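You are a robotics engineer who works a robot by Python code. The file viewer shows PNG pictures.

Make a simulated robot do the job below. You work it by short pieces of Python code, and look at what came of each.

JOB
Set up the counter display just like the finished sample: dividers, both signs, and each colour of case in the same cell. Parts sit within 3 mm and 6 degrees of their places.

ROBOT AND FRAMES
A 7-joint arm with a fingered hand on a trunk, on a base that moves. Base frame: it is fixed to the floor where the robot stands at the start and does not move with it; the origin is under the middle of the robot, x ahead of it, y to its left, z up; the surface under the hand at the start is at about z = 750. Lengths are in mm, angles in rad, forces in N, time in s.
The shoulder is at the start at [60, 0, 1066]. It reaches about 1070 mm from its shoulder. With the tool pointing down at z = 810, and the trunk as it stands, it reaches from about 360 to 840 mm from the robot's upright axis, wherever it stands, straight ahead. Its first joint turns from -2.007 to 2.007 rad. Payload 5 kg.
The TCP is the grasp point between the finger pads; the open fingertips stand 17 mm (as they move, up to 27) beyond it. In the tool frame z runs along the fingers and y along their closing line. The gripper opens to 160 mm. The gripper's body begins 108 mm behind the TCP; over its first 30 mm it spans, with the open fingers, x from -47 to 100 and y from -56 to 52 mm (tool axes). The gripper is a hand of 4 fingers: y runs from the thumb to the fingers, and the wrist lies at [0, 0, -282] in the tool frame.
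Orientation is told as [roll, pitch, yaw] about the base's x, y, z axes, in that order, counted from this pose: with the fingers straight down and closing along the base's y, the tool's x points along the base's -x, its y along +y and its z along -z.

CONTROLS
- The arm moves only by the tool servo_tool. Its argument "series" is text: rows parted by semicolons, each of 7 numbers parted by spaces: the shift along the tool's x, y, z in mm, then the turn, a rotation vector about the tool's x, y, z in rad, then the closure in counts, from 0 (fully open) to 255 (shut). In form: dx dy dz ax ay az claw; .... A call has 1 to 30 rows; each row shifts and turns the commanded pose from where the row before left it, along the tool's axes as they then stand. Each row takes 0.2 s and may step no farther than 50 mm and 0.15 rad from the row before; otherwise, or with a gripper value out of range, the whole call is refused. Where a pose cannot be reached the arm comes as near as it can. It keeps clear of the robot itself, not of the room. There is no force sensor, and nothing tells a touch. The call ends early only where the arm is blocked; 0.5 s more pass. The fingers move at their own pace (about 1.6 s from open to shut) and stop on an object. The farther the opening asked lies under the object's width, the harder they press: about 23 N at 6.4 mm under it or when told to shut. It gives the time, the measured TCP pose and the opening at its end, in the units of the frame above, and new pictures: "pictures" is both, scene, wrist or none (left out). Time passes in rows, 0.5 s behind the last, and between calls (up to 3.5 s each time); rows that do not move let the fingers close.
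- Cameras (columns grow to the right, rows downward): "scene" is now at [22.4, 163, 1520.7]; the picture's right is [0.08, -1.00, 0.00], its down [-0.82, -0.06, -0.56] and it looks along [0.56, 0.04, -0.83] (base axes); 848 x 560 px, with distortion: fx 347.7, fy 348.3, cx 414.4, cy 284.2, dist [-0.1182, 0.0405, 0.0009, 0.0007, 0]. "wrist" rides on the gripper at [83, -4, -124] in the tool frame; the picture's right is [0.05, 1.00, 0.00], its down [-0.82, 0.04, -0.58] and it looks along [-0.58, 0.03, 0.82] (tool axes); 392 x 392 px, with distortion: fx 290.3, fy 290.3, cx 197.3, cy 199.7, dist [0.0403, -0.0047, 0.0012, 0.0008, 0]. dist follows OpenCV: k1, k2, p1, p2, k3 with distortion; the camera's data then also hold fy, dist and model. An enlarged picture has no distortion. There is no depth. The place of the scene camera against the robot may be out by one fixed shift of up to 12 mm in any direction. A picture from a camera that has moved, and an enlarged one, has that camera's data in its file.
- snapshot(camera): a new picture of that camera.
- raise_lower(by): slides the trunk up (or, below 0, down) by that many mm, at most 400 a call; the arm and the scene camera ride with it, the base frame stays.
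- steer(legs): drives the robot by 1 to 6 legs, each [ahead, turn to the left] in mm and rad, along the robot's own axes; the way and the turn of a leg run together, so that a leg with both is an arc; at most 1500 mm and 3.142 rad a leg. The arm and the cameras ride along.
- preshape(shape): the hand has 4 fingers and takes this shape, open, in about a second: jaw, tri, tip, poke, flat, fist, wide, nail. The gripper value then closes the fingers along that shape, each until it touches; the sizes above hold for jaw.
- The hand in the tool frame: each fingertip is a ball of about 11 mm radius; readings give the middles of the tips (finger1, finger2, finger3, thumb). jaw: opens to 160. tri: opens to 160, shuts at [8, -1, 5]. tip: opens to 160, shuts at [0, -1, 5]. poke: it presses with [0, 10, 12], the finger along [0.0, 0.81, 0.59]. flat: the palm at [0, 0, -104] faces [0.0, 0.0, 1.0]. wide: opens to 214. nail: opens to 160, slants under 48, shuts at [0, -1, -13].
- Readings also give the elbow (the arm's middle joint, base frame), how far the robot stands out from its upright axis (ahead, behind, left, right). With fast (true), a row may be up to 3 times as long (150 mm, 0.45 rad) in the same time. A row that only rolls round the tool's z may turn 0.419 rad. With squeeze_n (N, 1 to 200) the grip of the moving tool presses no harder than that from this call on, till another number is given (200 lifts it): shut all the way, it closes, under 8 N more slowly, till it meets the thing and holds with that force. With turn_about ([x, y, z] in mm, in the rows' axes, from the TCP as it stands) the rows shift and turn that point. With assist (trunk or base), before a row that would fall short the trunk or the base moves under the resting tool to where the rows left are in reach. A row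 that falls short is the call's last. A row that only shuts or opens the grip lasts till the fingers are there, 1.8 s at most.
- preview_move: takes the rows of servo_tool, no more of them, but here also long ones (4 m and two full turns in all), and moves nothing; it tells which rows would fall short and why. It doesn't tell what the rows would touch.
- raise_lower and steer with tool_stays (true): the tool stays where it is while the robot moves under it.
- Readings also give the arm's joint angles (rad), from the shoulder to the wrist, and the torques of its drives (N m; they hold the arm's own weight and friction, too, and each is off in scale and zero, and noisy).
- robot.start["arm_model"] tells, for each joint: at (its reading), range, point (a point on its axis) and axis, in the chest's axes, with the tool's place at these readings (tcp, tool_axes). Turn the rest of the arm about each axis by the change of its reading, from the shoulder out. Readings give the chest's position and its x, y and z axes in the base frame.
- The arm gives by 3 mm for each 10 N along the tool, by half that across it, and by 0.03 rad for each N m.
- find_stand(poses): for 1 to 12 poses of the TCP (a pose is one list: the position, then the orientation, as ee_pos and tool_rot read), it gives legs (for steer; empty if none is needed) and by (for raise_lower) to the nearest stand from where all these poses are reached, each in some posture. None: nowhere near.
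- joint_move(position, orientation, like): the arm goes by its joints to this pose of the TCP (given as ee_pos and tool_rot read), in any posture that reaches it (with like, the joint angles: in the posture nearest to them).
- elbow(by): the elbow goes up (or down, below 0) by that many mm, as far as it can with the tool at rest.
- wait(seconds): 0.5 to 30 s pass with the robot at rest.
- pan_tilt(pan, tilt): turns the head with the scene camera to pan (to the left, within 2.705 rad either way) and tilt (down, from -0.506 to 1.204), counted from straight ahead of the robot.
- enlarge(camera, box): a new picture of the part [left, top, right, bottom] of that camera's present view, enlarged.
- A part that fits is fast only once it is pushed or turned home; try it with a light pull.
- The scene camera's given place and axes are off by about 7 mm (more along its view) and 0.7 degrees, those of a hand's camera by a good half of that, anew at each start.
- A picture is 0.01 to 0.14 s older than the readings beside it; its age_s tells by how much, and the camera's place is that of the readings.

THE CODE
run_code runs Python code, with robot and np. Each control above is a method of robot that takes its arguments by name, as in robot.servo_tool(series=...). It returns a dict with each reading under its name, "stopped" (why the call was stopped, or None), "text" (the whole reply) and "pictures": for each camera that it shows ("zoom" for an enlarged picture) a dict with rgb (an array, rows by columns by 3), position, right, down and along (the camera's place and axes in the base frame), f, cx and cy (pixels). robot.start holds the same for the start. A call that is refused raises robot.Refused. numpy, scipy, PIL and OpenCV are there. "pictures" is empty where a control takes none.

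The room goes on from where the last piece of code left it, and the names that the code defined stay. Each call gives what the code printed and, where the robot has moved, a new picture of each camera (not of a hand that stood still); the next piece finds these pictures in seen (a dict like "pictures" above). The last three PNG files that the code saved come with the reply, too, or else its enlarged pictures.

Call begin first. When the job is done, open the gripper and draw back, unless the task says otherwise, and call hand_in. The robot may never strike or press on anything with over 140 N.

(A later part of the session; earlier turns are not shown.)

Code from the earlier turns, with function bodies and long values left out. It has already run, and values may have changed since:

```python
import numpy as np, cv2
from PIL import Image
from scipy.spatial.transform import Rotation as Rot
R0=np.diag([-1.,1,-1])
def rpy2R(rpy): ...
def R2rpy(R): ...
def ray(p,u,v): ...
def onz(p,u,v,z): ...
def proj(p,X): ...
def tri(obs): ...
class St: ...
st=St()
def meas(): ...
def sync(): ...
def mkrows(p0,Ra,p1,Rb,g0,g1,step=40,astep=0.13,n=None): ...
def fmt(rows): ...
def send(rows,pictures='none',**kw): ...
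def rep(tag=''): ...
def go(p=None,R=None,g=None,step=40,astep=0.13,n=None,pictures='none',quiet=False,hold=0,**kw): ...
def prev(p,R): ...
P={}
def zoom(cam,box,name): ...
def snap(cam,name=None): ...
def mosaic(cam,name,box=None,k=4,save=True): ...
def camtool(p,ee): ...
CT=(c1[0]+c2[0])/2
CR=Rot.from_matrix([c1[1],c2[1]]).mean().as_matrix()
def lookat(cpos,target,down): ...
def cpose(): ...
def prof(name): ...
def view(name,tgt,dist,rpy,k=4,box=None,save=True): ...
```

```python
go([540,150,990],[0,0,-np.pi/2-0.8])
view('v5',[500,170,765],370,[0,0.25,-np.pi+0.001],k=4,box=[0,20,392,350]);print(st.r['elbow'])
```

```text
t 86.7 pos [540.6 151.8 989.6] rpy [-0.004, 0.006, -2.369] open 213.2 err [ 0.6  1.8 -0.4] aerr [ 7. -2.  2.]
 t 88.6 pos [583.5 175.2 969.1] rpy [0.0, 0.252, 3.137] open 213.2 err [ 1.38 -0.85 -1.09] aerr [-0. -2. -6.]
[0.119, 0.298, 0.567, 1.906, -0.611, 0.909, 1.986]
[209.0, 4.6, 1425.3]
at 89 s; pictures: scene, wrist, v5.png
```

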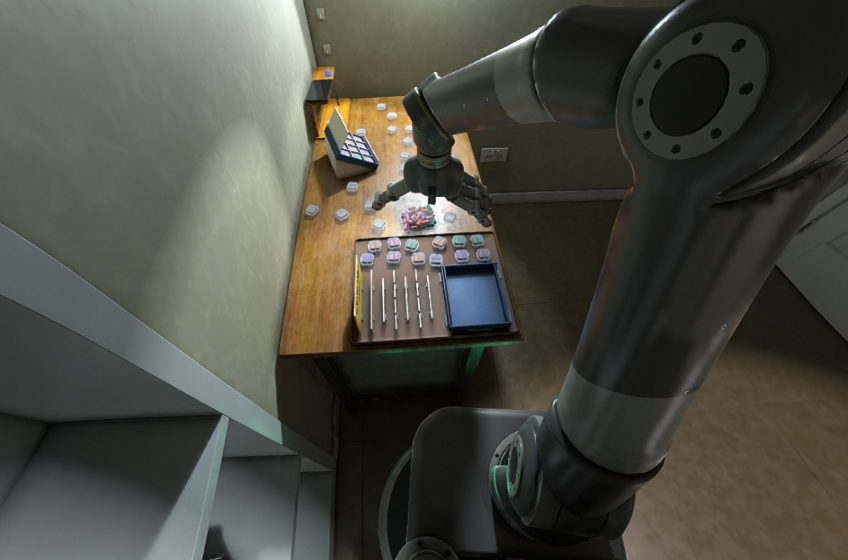

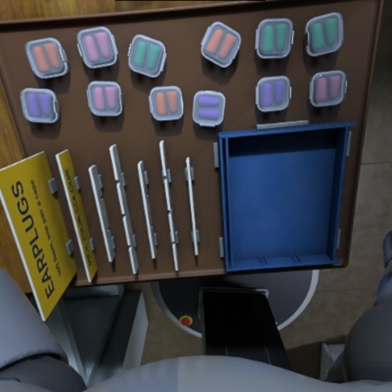

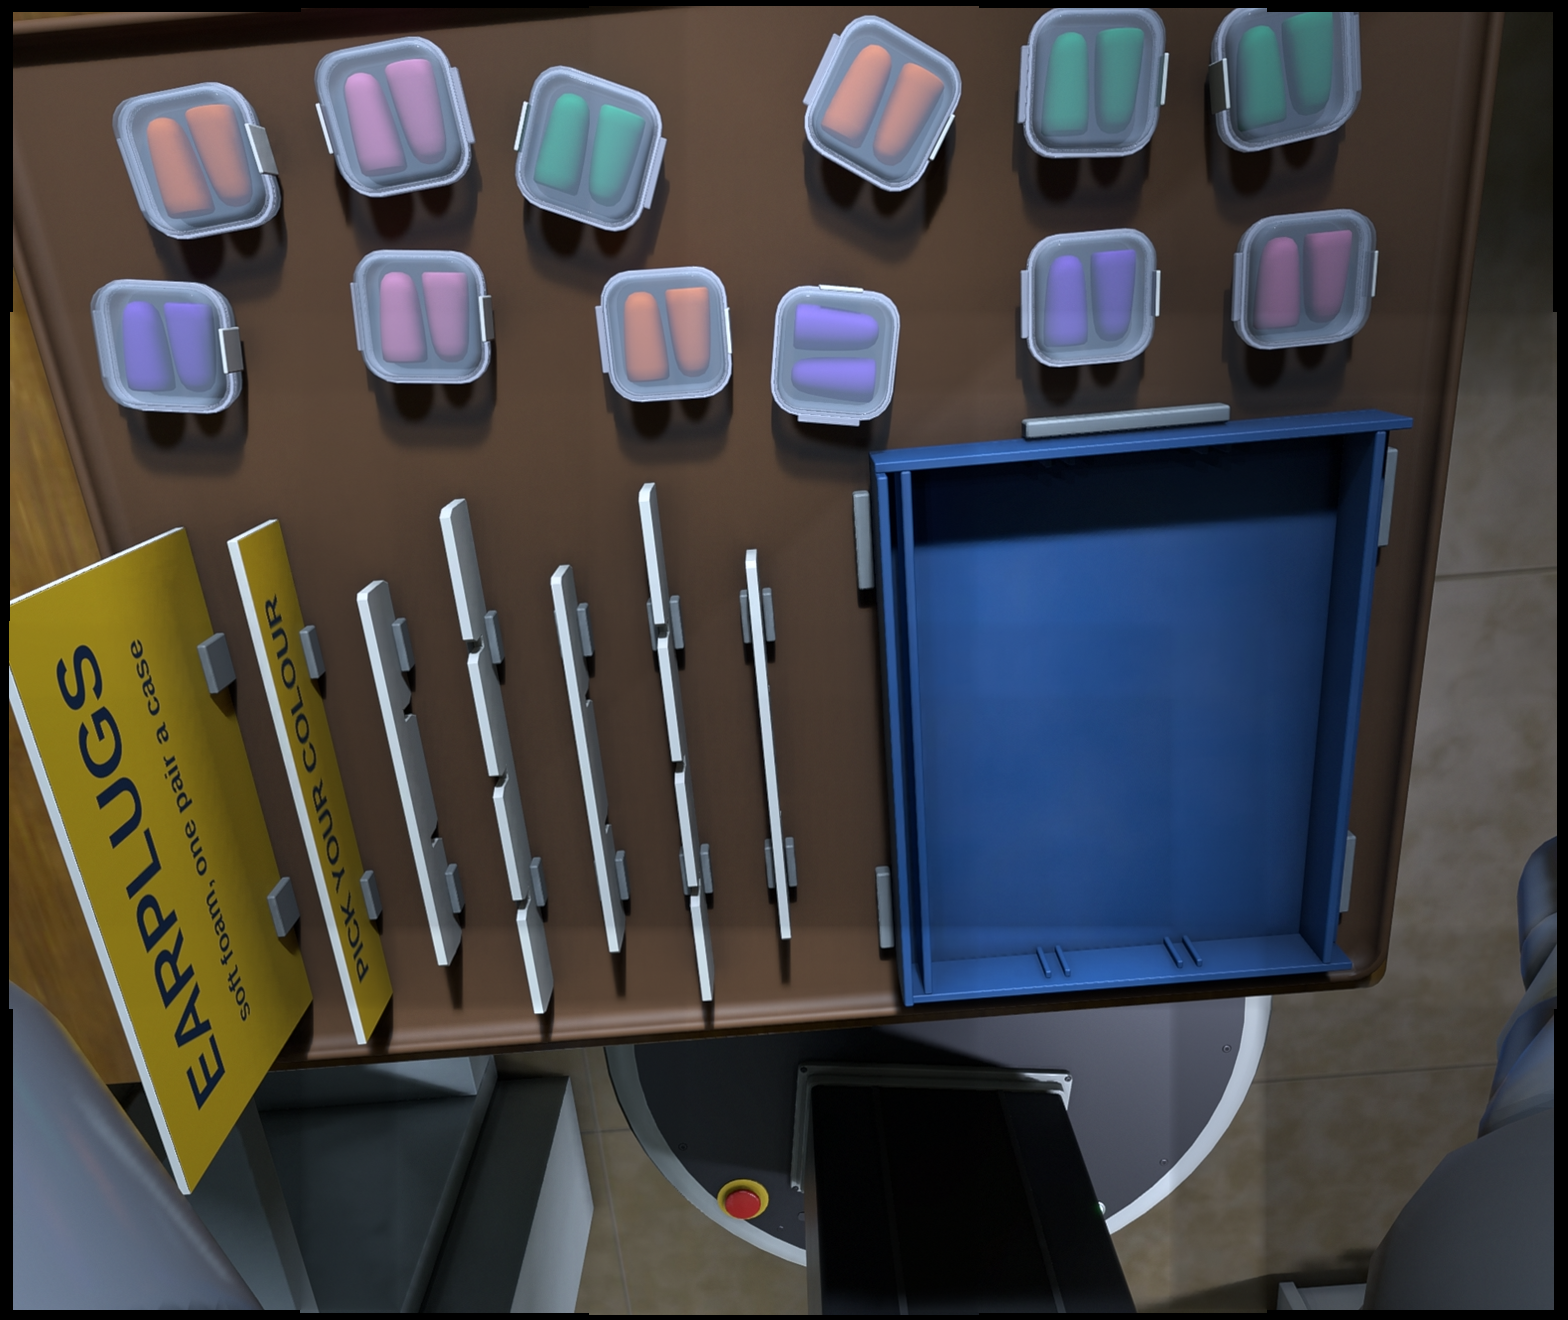

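```python
from scipy.optimize import least_squares
OB=dict(
top1=dict(S1n=(761,289),S1f=(797,737),L1n=(854,203),L1f=(902,803),S2n=(962,274),S2f=(996,719),L2n=(1056,189),L2f=(1099,785),S3n=(1161,259),S3f=(1193,702),SSn=(1271,164),HSn=(1528,52),BIn=(590,212),BIf=(641,834)),
v1=dict(S1n=(1225,463),S1f=(1264,997),L1n=(1336,361),L1f=(1388,1074),S2n=(1462,445),S2f=(1498,975),BIn=(1026,372),BIf=(1086,1116),FIn=(447,416),FIf=(517,1171),Cn=(409,403),Cf=(482,1188)),
v2=dict(S1n=(582,324),S1f=(623,787),L1n=(681,236),L1f=(733,855),S2n=(792,308),S2f=(829,768),L2n=(888,220),L2f=(938,836),S3n=(998,292),S3f=(1034,750),SSn=(1106,192),SSf=(1154,821),HSn=(1331,72),HSf=(1388,862),BIn=(403,245),BIf=(460,888)),
v3=dict(S1n=(985,714),S1f=(607,819),L1n=(1075,761),L1f=(587,894),S2n=(1027,846),S2f=(675,934),L2n=(1108,889),L2f=(652,999),S3n=(1062,958),S3f=(734,1033),SSn=(1142,1015),SSf=(709,1111),HSn=(1205,1222),HSf=(730,1310),BIn=(1031,571),BIf=(476,738),FIn=(891,51),FIf=(210,327),Cf=(179,298)),
v4=dict(S1n=(498,398),S1f=(981,360),L1n=(390,291),L1f=(1070,235),S2n=(450,157),S2f=(983,113),L2n=(327,27),BIn=(445,569),BIf=(1064,524),FIn=(533,933),FIf=(1047,903)),
v5=dict(S1n=(785,938),S1f=(751,558),L1n=(707,999),L1f=(645,490),S2n=(614,951),S2f=(557,574),L2n=(538,1011),L2f=(447,511),S3n=(443,964),S3f=(364,595),SSn=(362,1043),SSf=(233,542),HSn=(186,1193),BIn=(927,991),BIf=(906,472),FIn=(1328,961),FIf=(1381,432),Cf=(1413,417),Cn=(1351,966)))
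def camR(p): return Rot.from_matrix(np.array([p['right'],p['down'],p['along']]).T).as_matrix()
def adj(p,*ds):
    R=camR(p);c=np.array(p['position'],float)
    for d in ds:
        c=c+R@d[:3];R=R@Rot.from_rotvec(d[3:]).as_matrix()
    q=dict(p);q.update(position=c,right=R[:,0],down=R[:,1],along=R[:,2]);return q
def pj(p,X):
    X=np.atleast_2d(X)-p['position'];z=X@p['along']
    return np.stack([p['cx']+p['f']*(X@p['right'])/z,p['cy']+p['f']*(X@p['down'])/z],1)
names=sorted({n for v in OB.values() for n in v});vs=list(OB)
X0=np.array([tri([(P[v],*OB[v][n]) for v in vs if n in OB[v]])[0] for n in names])
def res(x,detail=False):
    he=x[:6];dv=x[6:6+6*len(vs)].reshape(-1,6);X=x[6+6*len(vs):].reshape(-1,3);r=[]
    for i,v in enumerate(vs):
        q=adj(P[v],he,dv[i]);idx=[names.index(n) for n in OB[v]]
        e=pj(q,X[idx])-np.array(list(OB[v].values()));r+=list(e.ravel()/1.0)
        if detail: print(v,np.abs(e).max().round(1),e.std().round(2),dv[i][:3],dv[i][3:]*1000)
        r+=list(dv[i][:3]/0.5)+list(dv[i][3:]/0.0012)
    return np.array(r+list(he[:3]/3)+list(he[3:]/0.006))
sol=least_squares(res,np.r_[np.zeros(6+6*len(vs)),X0.ravel()],loss='soft_l1',x_scale='jac')
res(sol.x,True);HE=sol.x[:6];print('HE',HE[:3],HE[3:]*1000)
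cov=np.linalg.inv(sol.jac.T@sol.jac);print('sd',np.sqrt(np.diag(cov))[:3],np.sqrt(np.diag(cov))[3:6]*1000)
XP=dict(zip(names,sol.x[6+6*len(vs):].reshape(-1,3)))
for n in names: print(n,XP[n])
for n in ['S1','L1','S2','L2','S3','SS','HS','BI','FI','C']:
    d=XP[n+'f']-XP[n+'n'];print(n,np.linalg.norm(d).round(2),np.arctan2(d[1],d[0]).round(4),(XP[n+'f']+XP[n+'n'])/2)
Q={v:adj(P[v],HE,sol.x[6+6*i:12+6*i]) for i,v in enumerate(vs)}
```

```text
top1 1.0 0.42 [ 0.62 -0.19 -0.74] [ 0.18  1.5  -0.17]
v1 1.4 0.57 [-0.39  0.17 -0.2 ] [-0.06 -0.33 -0.28]
v2 1.1 0.36 [-0.22  0.14  0.78] [-0.13 -0.29 -0.17]
v3 1.8 0.65 [ 0.01  0.12 -0.12] [-0.27  0.4  -0.51]
v4 1.4 0.49 [ 0.04 -0.16 -0.19] [-0.14 -0.56  1.39]
v5 4.6 1.13 [ 0.11 -0.01  1.05] [ 0.25 -0.09  0.12]
HE [ 1.47  7.27 -1.06] [-5.97  3.42 -1.65]
sd [0.55 0.62 1.71] [1.37 1.58 3.16]
BIf [573.6  137.02 781.07]
BIn [399.44 114.78 780.71]
Cf [595.14  -4.51 781.03]
Cn [414.16 -28.29 779.58]
FIf [590.82   3.52 781.43]
FIn [416.92 -19.3  780.41]
HSf [542.9  354.49 853.47]
HSn [373.57 332.58 853.5 ]
L1f [562.63 211.52 777.34]
L1n [391.69 189.3  777.72]
L2f [555.07 268.54 777.74]
L2n [384.57 246.62 778.71]
S1f [544.8  180.04 777.46]
S1n [417.51 163.62 778.5 ]
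S2f [537.27 237.32 777.58]
S2n [410.07 220.99 778.41]
S3f [529.53 294.27 778.37]
S3n [402.81 277.93 779.  ]
SSf [546.46 325.57 789.17]
SSn [377.38 303.95 788.66]
S1 128.35 0.1283 [481.15 171.83 777.98]
L1 172.37 0.1293 [477.16 200.41 777.53]
S2 128.25 0.1277 [473.67 229.15 778.  ]
L2 171.91 0.1279 [469.82 257.58 778.23]
S3 127.77 0.1283 [466.17 286.1  778.69]
SS 170.46 0.1272 [461.92 314.76 788.91]
HS 170.74 0.1287 [458.23 343.53 853.49]
BI 175.58 0.1271 [486.52 125.9  780.89]
FI 175.4 0.1305 [503.87  -7.89 780.92]
C 182.54 0.1306 [504.65 -16.4  780.31]
at 89 s; pictures: none, as the robot has not moved
```

```python
PSI=0.1285
BO=(XP['BIn']+XP['BIf']+XP['FIn']+XP['FIf'])/4;BO[2]=0
RB=Rot.from_euler('z',PSI).as_matrix()
def B2W(x): return np.array(x,float)@RB.T+BO
def W2B(x): return (np.array(x,float)-BO)@RB
for n in names: print(n,W2B(XP[n]))
def rect(p,axis,val,ra,rb,s=8,grid=10,gamma=0.7,name=None):
    # axis: normal of the plane in box frame; picture right = first other axis, up = second
    ax=[i for i in range(3) if i!=axis]
    a=np.arange(ra[0],ra[1],1/s)+0.0;b=np.arange(rb[1],rb[0],-1/s)
    A,Bm=np.meshgrid(a,b);X=np.zeros(A.shape+(3,));X[...,ax[0]]=A;X[...,ax[1]]=Bm;X[...,axis]=val
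    uv=pj(p,B2W(X.reshape(-1,3))).reshape(A.shape+(2,)).astype(np.float32)
    im=cv2.remap(p['rgb'],uv[...,0],uv[...,1],cv2.INTER_CUBIC)
    im=np.ascontiguousarray((255*(im/255.)**gamma).astype(np.uint8))
    if grid:
        for t in np.arange(np.ceil(ra[0]/grid)*grid,ra[1],grid):
            x=int(round((t-ra[0])*s));cv2.line(im,(x,0),(x,8),(255,255,0),1);cv2.putText(im,'%d'%t,(x+2,18),0,0.38,(255,255,0),1)
            for t2 in np.arange(np.ceil(rb[0]/grid)*grid,rb[1],grid): cv2.circle(im,(x,int(round((rb[1]-t2)*s))),1,(255,0,0),-1)
        for t in np.arange(np.ceil(rb[0]/grid)*grid,rb[1],grid):
            y=int(round((rb[1]-t)*s));cv2.line(im,(0,y),(8,y),(255,255,0),1);cv2.putText(im,'%d'%t,(10,y+4),0,0.38,(255,255,0),1)
    if name: Image.fromarray(im).save(name+'.png')
    return im
def save(name,*ims,h=False):
    if h:
        H=max(i.shape[0] for i in ims);ims=[np.pad(i,((0,H-i.shape[0]),(0,4),(0,0))) for i in ims];Image.fromarray(np.hstack(ims)).save(name+'.png')
    else:
        H=max(i.shape[1] for i in ims);ims=[np.pad(i,((0,4),(0,H-i.shape[1]),(0,0))) for i in ims];Image.fromarray(np.vstack(ims)).save(name+'.png')
rect(Q['v1'],2,781,(-100,100),(-85,85),s=7,name='a')
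save('b',rect(Q['v3'],1,108.8,(-100,100),(745,790),s=7),rect(Q['v3'],1,137.6,(-100,100),(745,790),s=7),rect(Q['v3'],1,166.4,(-100,100),(745,790),s=7),rect(Q['v3'],1,252.4,(-100,100),(745,800),s=7))
save('c',rect(Q['v5'],0,-88,(-85,85),(745,795),s=8),rect(Q['top1'],0,-88,(-85,85),(745,795),s=8),rect(Q['v3'],0,88,(-85,85),(745,795),s=8,gamma=0.4))
```

```text
BIf [ 87.76  67.33 781.07]
BIn [-87.82  67.58 780.71]
Cf [ 90.99 -75.8  781.03]
Cn [-91.55 -76.19 779.58]
FIf [ 87.73 -67.28 781.43]
FIn [-87.67 -67.63 780.41]
HSf [ 85.17 286.94 853.47]
HSn [-85.57 286.91 853.5 ]
L1f [ 86.42 142.62 777.34]
L1n [-85.95 142.48 777.72]
L2f [ 86.23 200.13 777.74]
L2n [-85.67 200.24 778.71]
S1f [ 64.7  113.68 777.46]
S1n [-63.64 113.71 778.5 ]
S2f [ 64.58 171.45 777.58]
S2n [-63.67 171.56 778.41]
S3f [ 64.2  228.93 778.37]
S3n [-63.57 228.96 779.  ]
SSf [ 85.   257.8  789.17]
SSn [-85.46 258.02 788.66]
at 89 s; pictures: a.png, b.png, c.png
```

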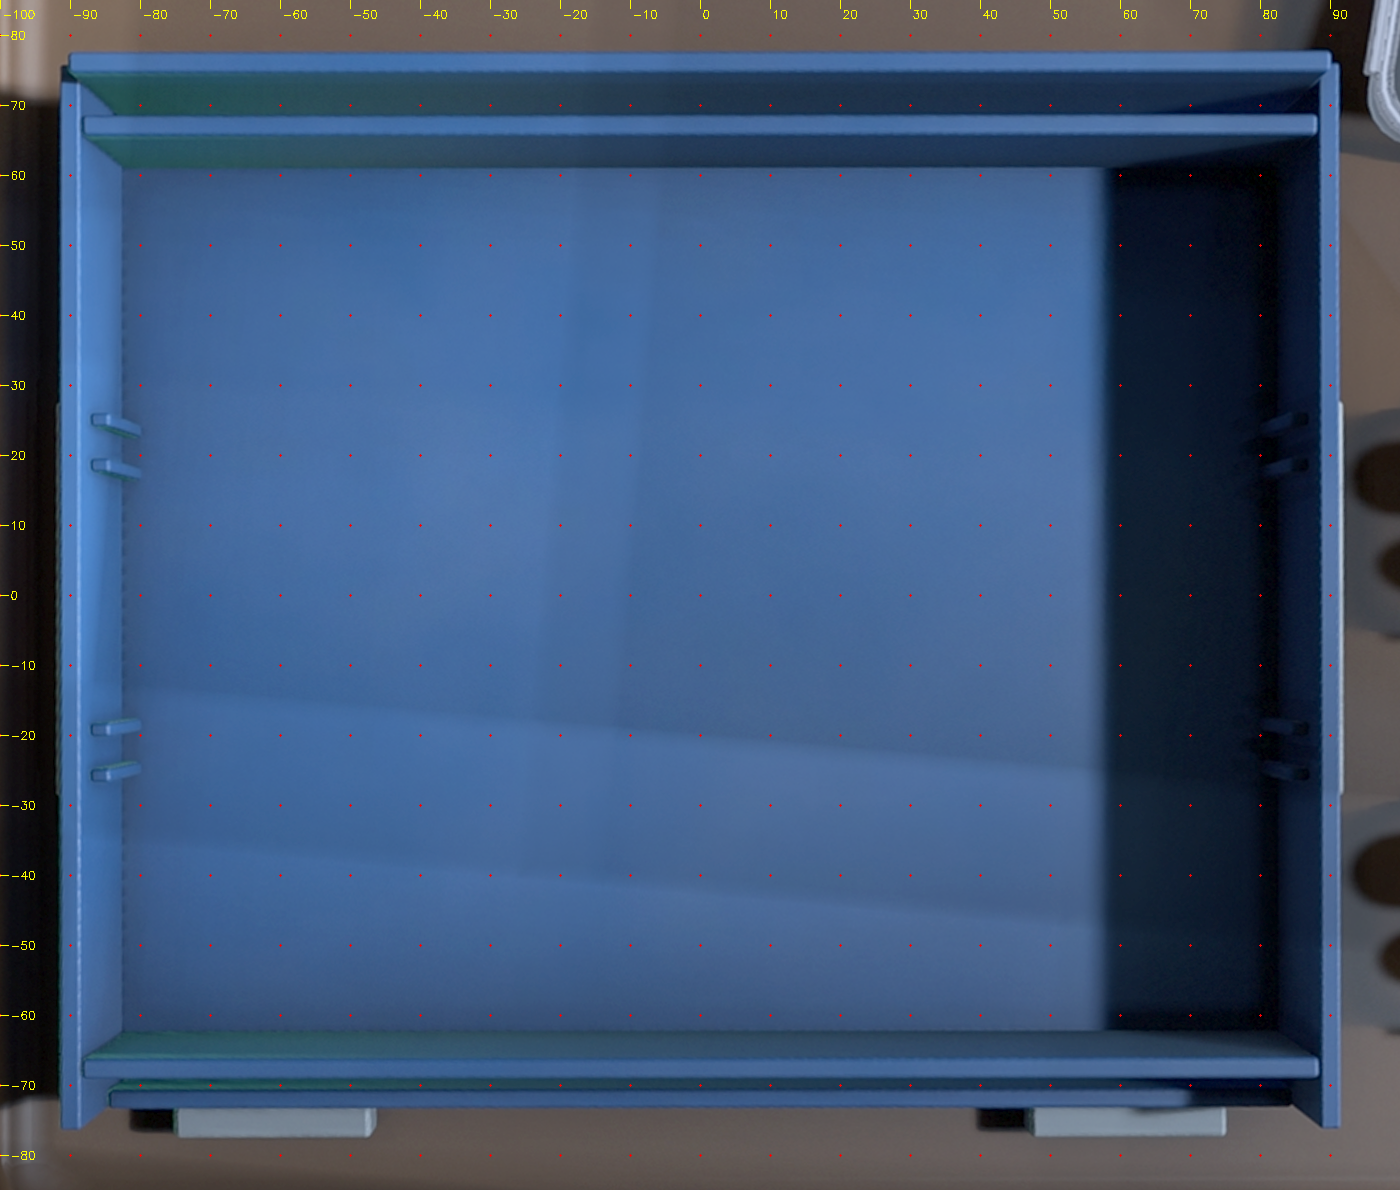

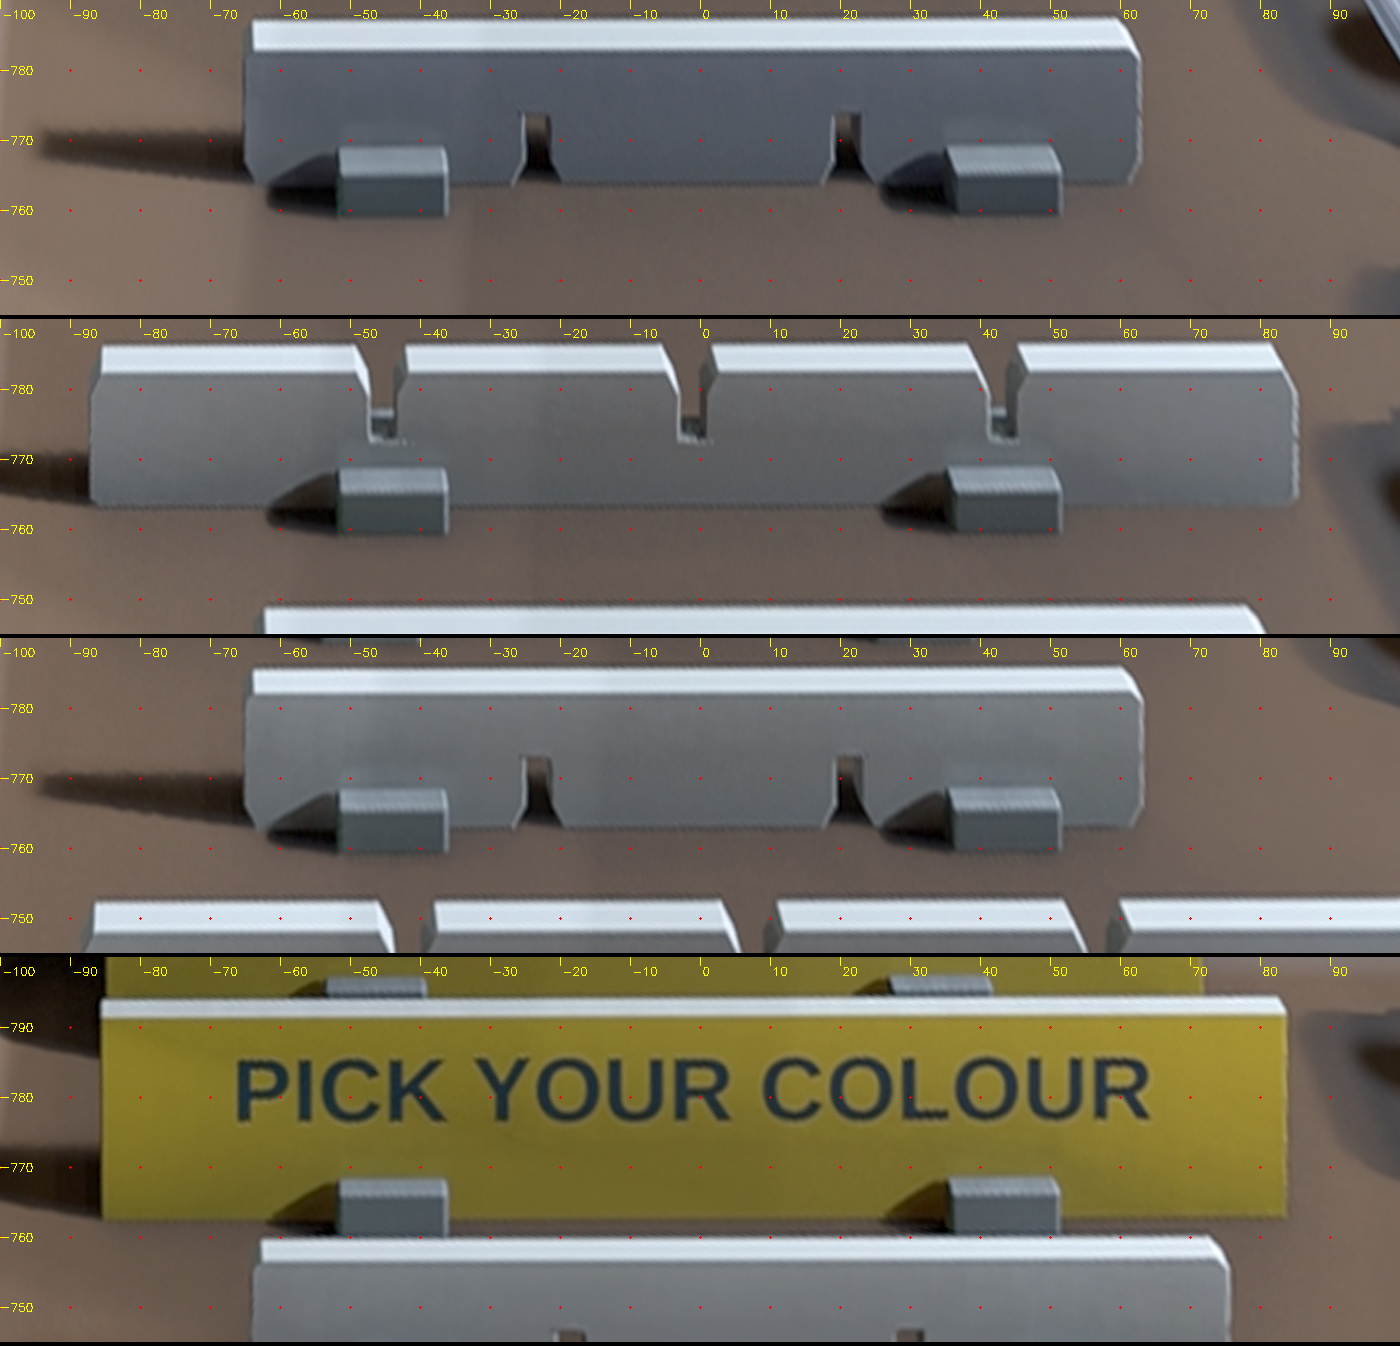

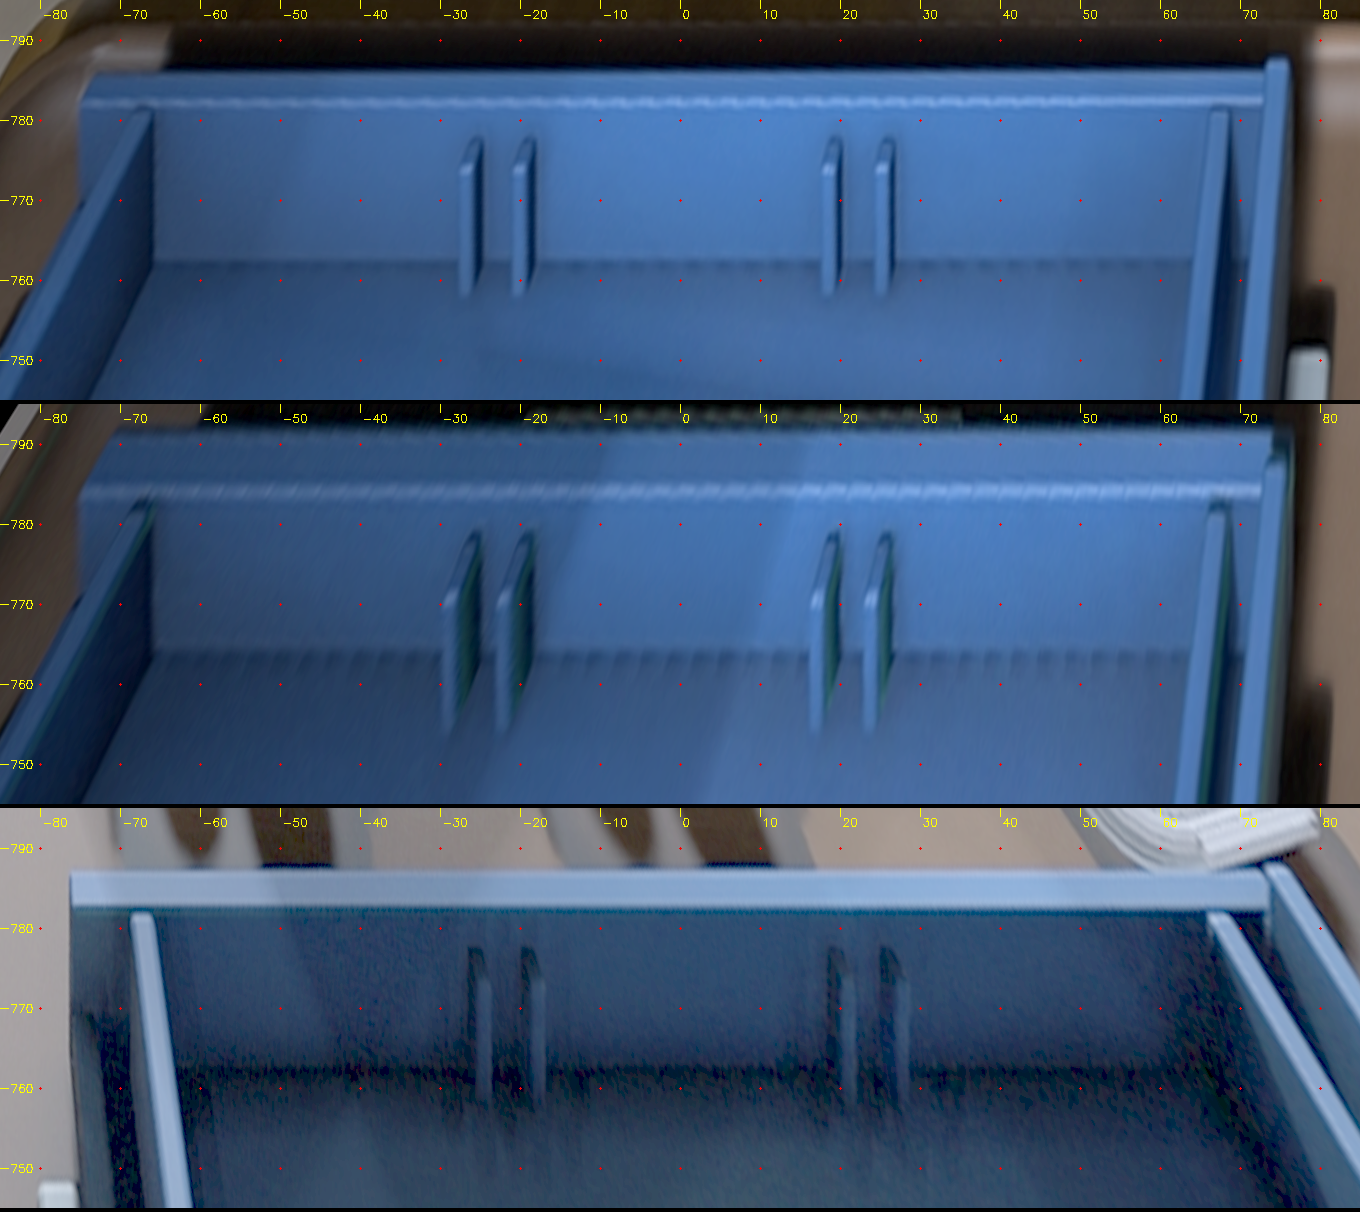

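```python
for n in ['HSf','L1f']: print(W2B(XP[n]))
save('a',rect(Q['v3'],1,112.2,(-100,100),(750,786),s=7,grid=5),rect(Q['v3'],1,141.05,(-100,100),(750,786),s=7,grid=5),rect(Q['v3'],1,198.7,(-100,100),(750,786),s=7,grid=5),rect(Q['v3'],1,256.4,(-100,100),(750,795),s=7,grid=5))
rect(Q['v2'],2,778,(-100,200),(60,330),s=5,name='b')
rect(Q['v5'],2,775,(80,220),(-100,330),s=3.6,name='c')
```

```text
[ 85.17 286.94 853.47]
[ 86.42 142.62 777.34]
at 89 s; pictures: a.png, b.png, c.png
```

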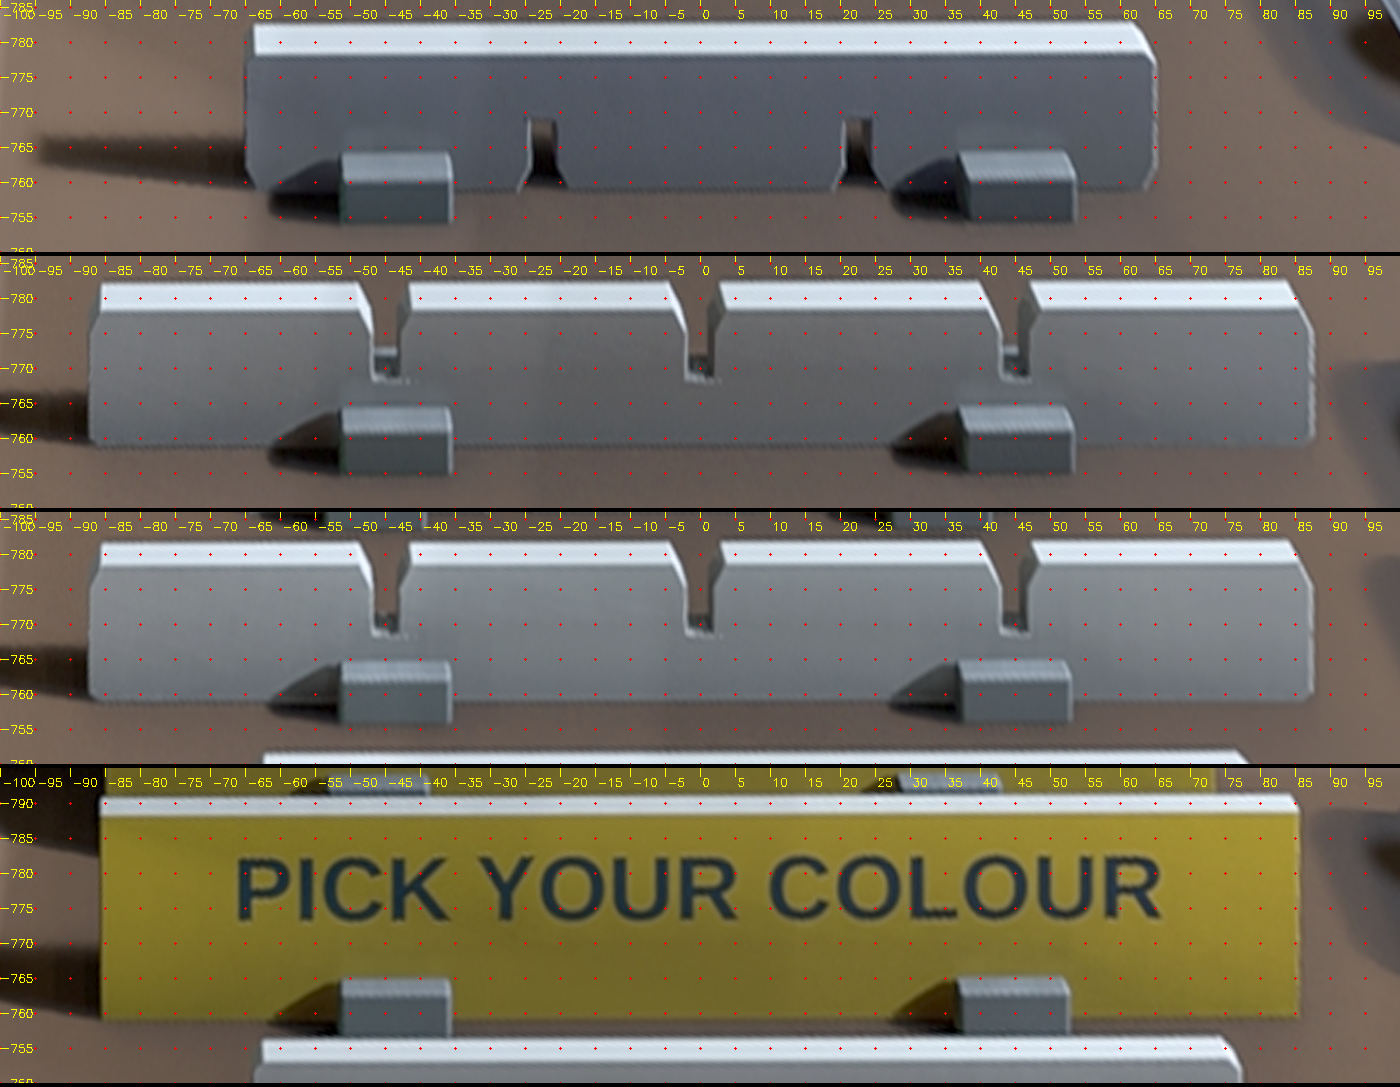

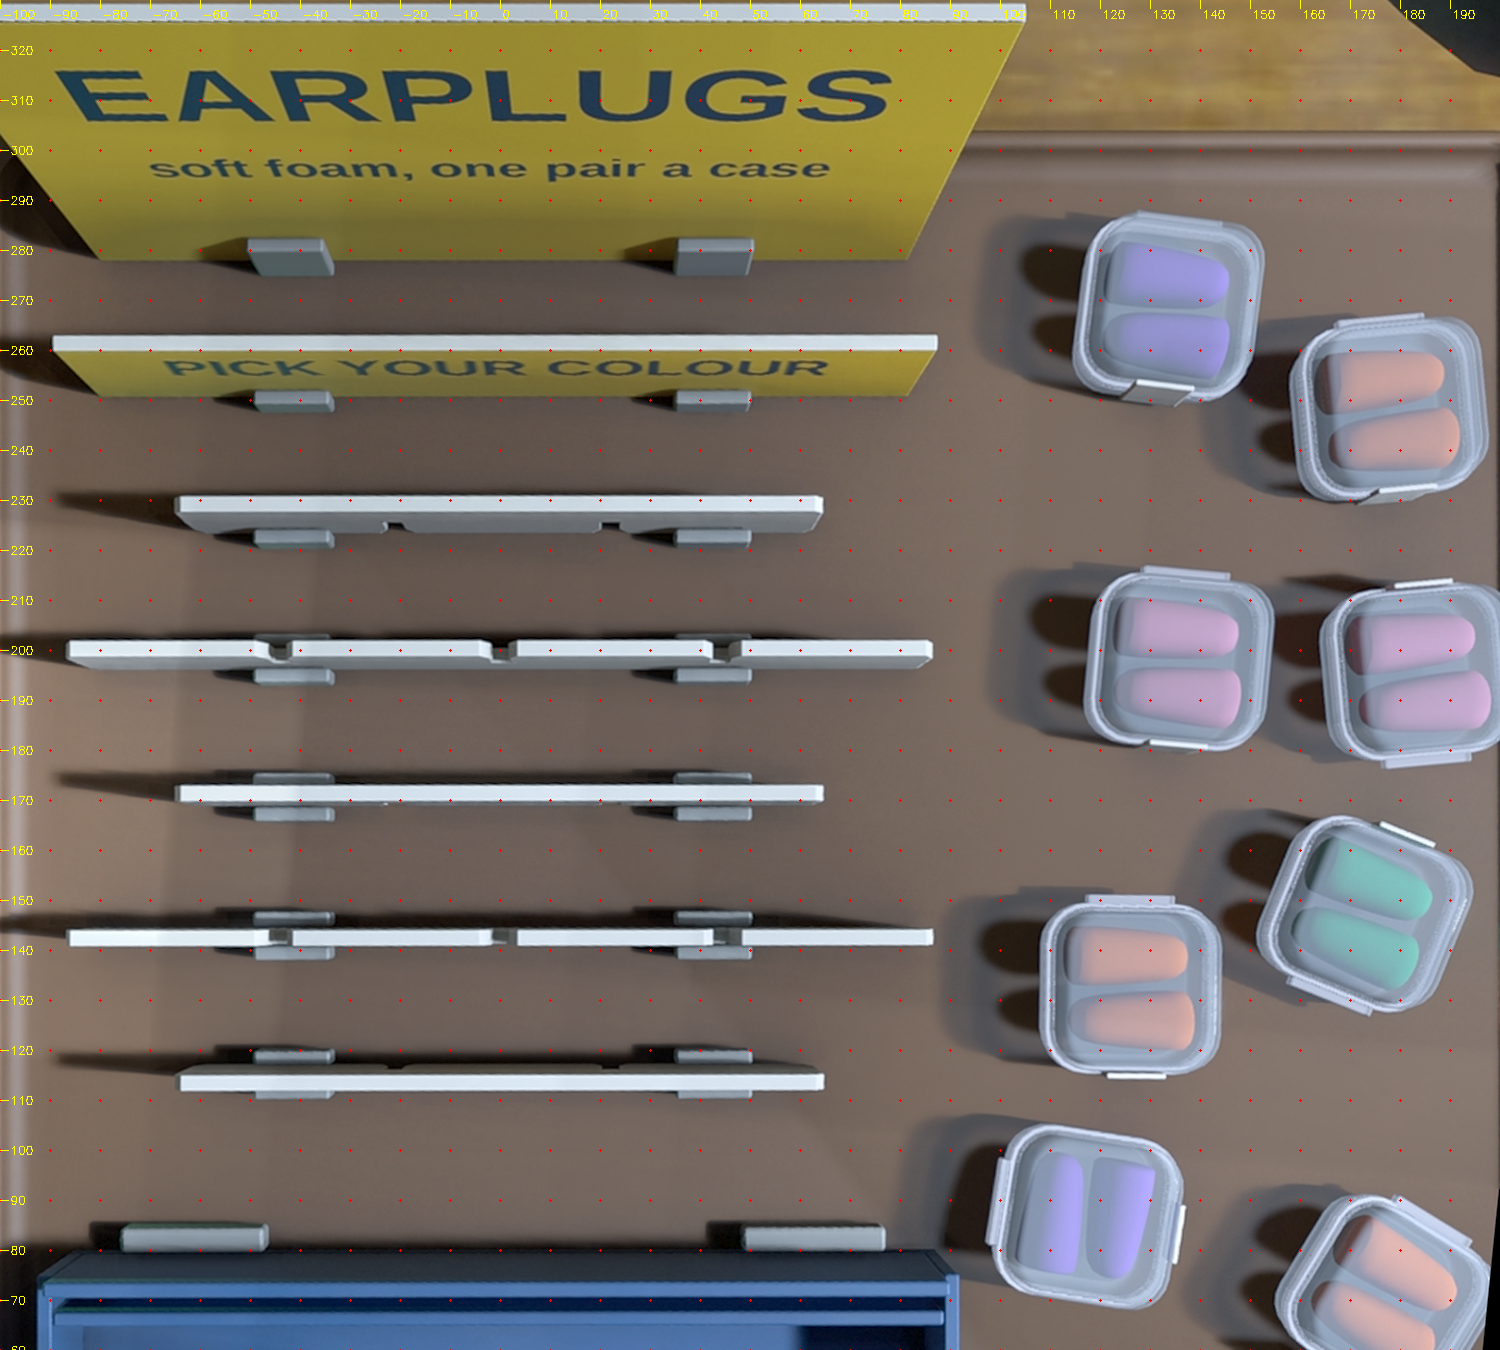

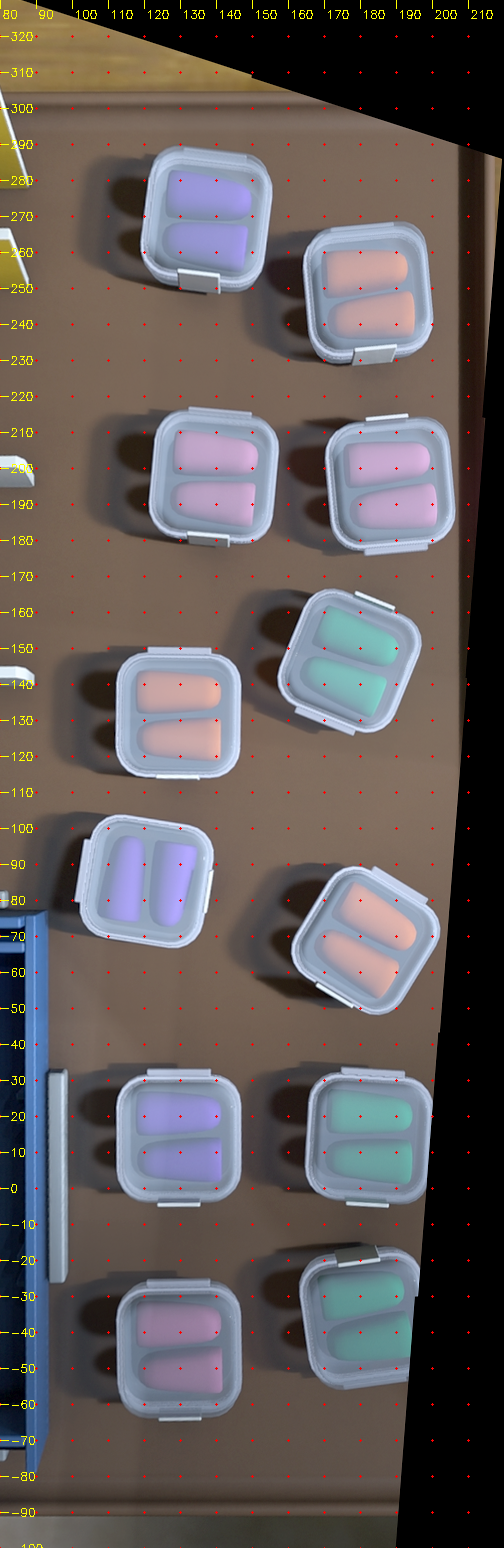

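```python
def Rb(yaw,pitch=0,roll=0): return RB@Rot.from_euler('xyz',[roll,pitch,yaw]).as_matrix()@R0
go(B2W([74,142.5,900]),Rb(-np.pi,0,0.07))
r=robot.preshape(shape='tip');st.r=r;st.g=0
r=go(g=236,hold=2);print(r['fingertips'],r['joint angles'])
p=mosaic('wrist','f1',[100,110,300,240],k=6,save=False)
# camera in the tool frame, corrected
CTc=CT+CR@HE[:3];CRc=CR@Rot.from_rotvec(HE[3:]).as_matrix();print(CTc)
def toolcam(p): 
    q=dict(p);q.update(position=CTc,right=CRc[:,0],down=CRc[:,1],along=CRc[:,2]);return q
def drawtips(p,tips,name,gamma=0.55):
    q=toolcam(p);im=np.ascontiguousarray((255*(p['rgb']/255.)**gamma).astype(np.uint8))
    for t in tips:
        c=pj(q,np.array(t))[0];rr=p['f']*11/np.linalg.norm(np.array(t)-CTc)
        cv2.circle(im,(int(c[0]),int(c[1])),int(rr),(255,0,0),1);cv2.circle(im,(int(c[0]),int(c[1])),2,(255,0,0),-1);print(c,rr)
    Image.fromarray(im).save(name+'.png')
drawtips(p,[r['fingertips'][1],r['fingertips'][3]],'a')
```

```text
t 89.6 pos [550.  211.3 897.3] rpy [0.064, 0.001, -3.015] open 213.2 err [-0.32  1.49 -2.7 ] aerr [ 6. -0. -2.]
 t 93.7 pos [548.6 211.5 897.4] rpy [0.066, 0.001, -3.015] open 11.7 err [-1.72  1.69 -2.6 ] aerr [ 4. -0. -2.]
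[[30.1, 124.1, -14.2], [-0.4, 14.5, 5.7], [-29.8, 123.2, -13.9], [0.7, -17.9, 3.4]] [0.009, 0.525, 0.571, 1.789, -0.721, 1.131, 1.887]
[  77.48   -3.39 -128.86]
[732.79 378.71] 122.42986115360073
[365.57 364.33] 124.72524563711337
at 94 s; pictures: scene, wrist, a.png
```

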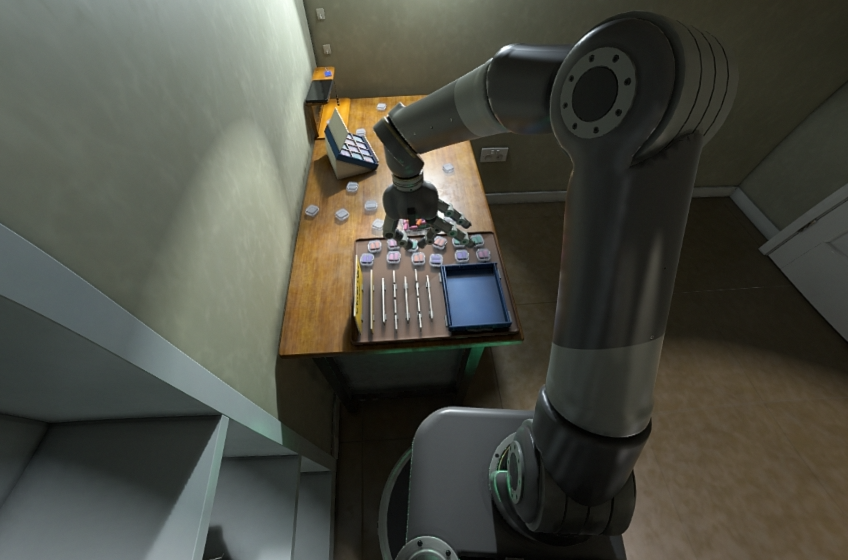

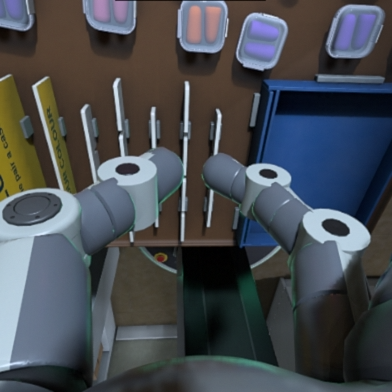

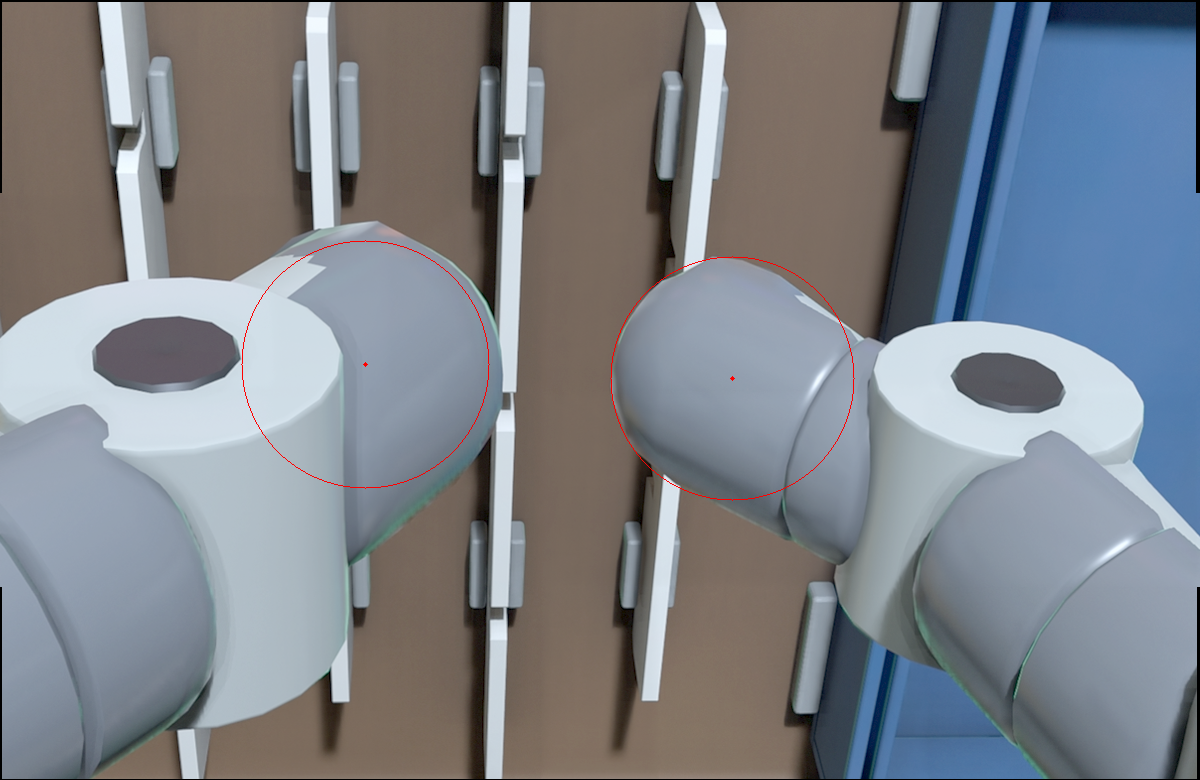

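```python
from scipy import ndimage as ndi
def limg(p):
    if '_L' not in p or p['_L'].shape[:2]!=p['rgb'].shape[:2]:
        p['_L']=cv2.GaussianBlur(np.sqrt(p['rgb'].astype(np.float32)+4),(0,0),0.9)
    return p['_L']
def segpts(segs,sp=3.0):
    # segs: (A,B[,n]) -> points and tangents
    Xs=[];Ts=[];ids=[]
    for i,s in enumerate(segs):
        A,Bq=np.array(s[0],float),np.array(s[1],float);n=s[2]
        t=(np.arange(n)+0.5)/n;Xs.append(A+t[:,None]*(Bq-A));Ts.append(np.tile((Bq-A)/np.linalg.norm(Bq-A),(n,1)));ids+=[i]*n
    return np.vstack(Xs),np.vstack(Ts),np.array(ids)
def profiles(p,X,T,rad,tw=2):
    L=limg(p);uv=pj(p,X);t=pj(p,X+T*0.5)-uv;t/=np.linalg.norm(t,axis=1)[:,None]+1e-9;n=np.stack([-t[:,1],t[:,0]],1)
    s=np.arange(-rad-1,rad+1.01,0.5);pr=0
    for k in range(-tw,tw+1):
        g=(uv[:,None]+n[:,None]*s[None,:,None]+k*t[:,None]).astype(np.float32)
        pr=pr+cv2.remap(L,g[...,0],g[...,1],cv2.INTER_LINEAR,borderMode=cv2.BORDER_REPLICATE)
    pr/=2*tw+1
    G=np.linalg.norm(pr[:,2:]-pr[:,:-2],axis=2);H,Wd=L.shape[:2]
    ok=(uv[:,0]>rad+14)&(uv[:,0]<Wd-rad-14)&(uv[:,1]>rad+14)&(uv[:,1]<H-rad-14)&((X-p['position'])@p['along']>10)
    return uv,n,s[1:-1],G,ok,pr
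def findedges(p,X,T,rad,thr=0.12,tw=2):
    uv,n,s,G,ok,pr=profiles(p,X,T,rad,tw)
    pk=(G[:,1:-1]>=G[:,:-2])&(G[:,1:-1]>G[:,2:]);sc=G[:,1:-1]*pk*np.exp(-0.5*(s[1:-1]/(rad*0.8))**2)
    j=sc.argmax(1)+1;i=np.arange(len(X));a,b,c=G[i,j-1],G[i,j],G[i,j+1]
    off=s[j]+0.5*np.clip(0.5*(a-c)/(a-2*b+c-1e-9),-1,1)
    ok&=(sc.max(1)>0)&(b>thr)
    return uv+n*off[:,None],n,ok,b
BM=dict(ui=88.6,uo=91.2,zs=781.3,vi=66.1,vo=68.7,zi=780.8,vb=73.4,vbo=76.0,zb=785.5,zf=761.5,ve=76.0)
def boxsegs(m,floor=False):
    S_=[]
    for sg in (-1,1):
        for u in (m['ui'],m['uo']): S_.append(([sg*u,-64,m['zs']],[sg*u,64,m['zs']],30))
        for v in (m['vi'],m['vo']): S_.append(([-85,sg*v,m['zi']],[85,sg*v,m['zi']],36))
    for v in (m['vb'],m['vbo']): S_.append(([-85,v,m['zb']],[85,v,m['zb']],36))
    if floor:
        for sg in (-1,1): S_.append(([-80,sg*m['vi'],m['zf']],[50,sg*m['vi'],m['zf']],20))
    return S_
def drawsegs(p,segsW,im=None,col=(255,0,0),gamma=0.7):
    if im is None: im=np.ascontiguousarray((255*(p['rgb']/255.)**gamma).astype(np.uint8))
    for s in segsW:
        a,b=pj(p,np.array([s[0],s[1]],float));cv2.line(im,tuple((a*16).round().astype(int)),tuple((b*16).round().astype(int)),col,1,cv2.LINE_AA,4)
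    return im
keys=['ui','uo','zs','vi','vo','zi','vb','vbo','zb','zf']
x=np.r_[[BM[k] for k in keys],0,0,0,np.zeros(6*len(vs))]
def unpack(x):
    m=dict(BM);m.update(zip(keys,x[:10]));X,T,ids=segpts(boxsegs(m,True));Rz=Rot.from_euler('z',x[12]).as_matrix()
    return B2W(X@Rz.T+[x[10],x[11],0]),T@Rz.T@RB.T,ids,[adj(Q[v],x[13+6*i:19+6*i]) for i,v in enumerate(vs)]
for v in vs: limg(Q[v])
for it,rad in enumerate((4,3,2.5)):
    X,T,ids,qs=unpack(x);E=[findedges(q,X,T,rad) for q in qs]
    def f(x):
        X,T,ids,qs=unpack(x);r=[(((pj(q,X)-e[0])*e[1]).sum(1))[e[2]]/1.0 for q,e in zip(qs,E)]
        d=x[13:].reshape(-1,6);return np.r_[np.concatenate(r),(d[:,:3]/0.05).ravel(),(d[:,3:]/0.0002).ravel()]
    so=least_squares(f,x,loss='cauchy',x_scale='jac');x=so.x;print(dict(zip(keys,x[:10].round(2))),x[10:12],x[12].round(5),np.median(np.abs(so.fun)))
```

```text
{'ui': np.float64(88.4), 'uo': np.float64(90.98), 'zs': np.float64(782.37), 'vi': np.float64(66.27), 'vo': np.float64(68.73), 'zi': np.float64(780.8), 'vb': np.float64(73.21), 'vbo': np.float64(75.98), 'zb': np.float64(786.99), 'zf': np.float64(761.09)} [-0.16  0.01] 0.00103 0.354241108129733
{'ui': np.float64(88.43), 'uo': np.float64(90.92), 'zs': np.float64(782.43), 'vi': np.float64(66.27), 'vo': np.float64(68.72), 'zi': np.float64(780.77), 'vb': np.float64(73.2), 'vbo': np.float64(75.98), 'zb': np.float64(786.95), 'zf': np.float64(761.08)} [-0.24 -0.12] 0.00111 0.3184631512780771
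{'ui': np.float64(88.13), 'uo': np.float64(90.55), 'zs': np.float64(783.57), 'vi': np.float64(66.28), 'vo': np.float64(68.73), 'zi': np.float64(780.84), 'vb': np.float64(73.22), 'vbo': np.float64(75.99), 'zb': np.float64(787.02), 'zf': np.float64(761.14)} [-0.16 -0.14] 0.00106 0.299148240608114
at 94 s; pictures: none, as the robot has not moved
```

```python
BO=B2W([-0.2,-0.05,0]);PSI+=0.001;RB=Rot.from_euler('z',PSI).as_matrix()
BM.update(ui=88.45,uo=90.95,zs=782.2,vi=66.25,vo=68.75,zi=780.8,vb=73.3,vbo=75.9,zb=786.9,zf=761.1)
PIN=np.array([0,-0.9,4.7])   # pinch point in the tool frame
def goP(b,R=None,**kw):
    R=st.R if R is None else R
    return go(B2W(b)-R@PIN,R,**kw)
def pinB():
    p,R=meas();return W2B(p+R@PIN)
def wcam(p): return adj(p,HE)
def pinC(q):
    R=camR(q)@CRc.T;p=q['position']-R@CTc;return W2B(p+R@PIN),Rot.from_matrix(RB.T@R@R0).as_euler('xyz')
RL=Rb(-np.pi,0,0.07)
goP([74.5,142.5,830],RL,g=240)
r=goP([74.5,142.5,797],RL,step=15);print(pinB(),r['fingertips'])
p=wcam(mosaic('wrist','w',[120,60,280,260],k=4,save=False));print(pinC(p))
im=drawsegs(p,[(B2W([-86,v,778]),B2W([86,v,778])) for v in (141,144)]+[(B2W([86.2,139,778]),B2W([86.2,146,778]))])
save('a',im)
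```

```text
t 94.6 pos [551.2 212.  832.6] rpy [0.066, -0.001, -3.013] open 9.5 err [ 0.65  2.71 -2.15] aerr [ 4.  2. -1.]
 t 95.7 pos [550.  212.1 799.3] rpy [0.066, -0.001, -3.015] open 9.5 err [-0.55  2.81 -2.45] aerr [ 4.  2. -3.]
[ 74.31 145.37 794.55] [[29.9, 124.1, -15.2], [0.4, 15.4, 6.9], [-30.2, 122.6, -13.3], [-1.5, -17.1, 4.6]]
(array([ 74.67, 143.68, 797.44]), array([0.07, 0.  , 3.14]))
at 96 s; pictures: scene, wrist, a.png
```

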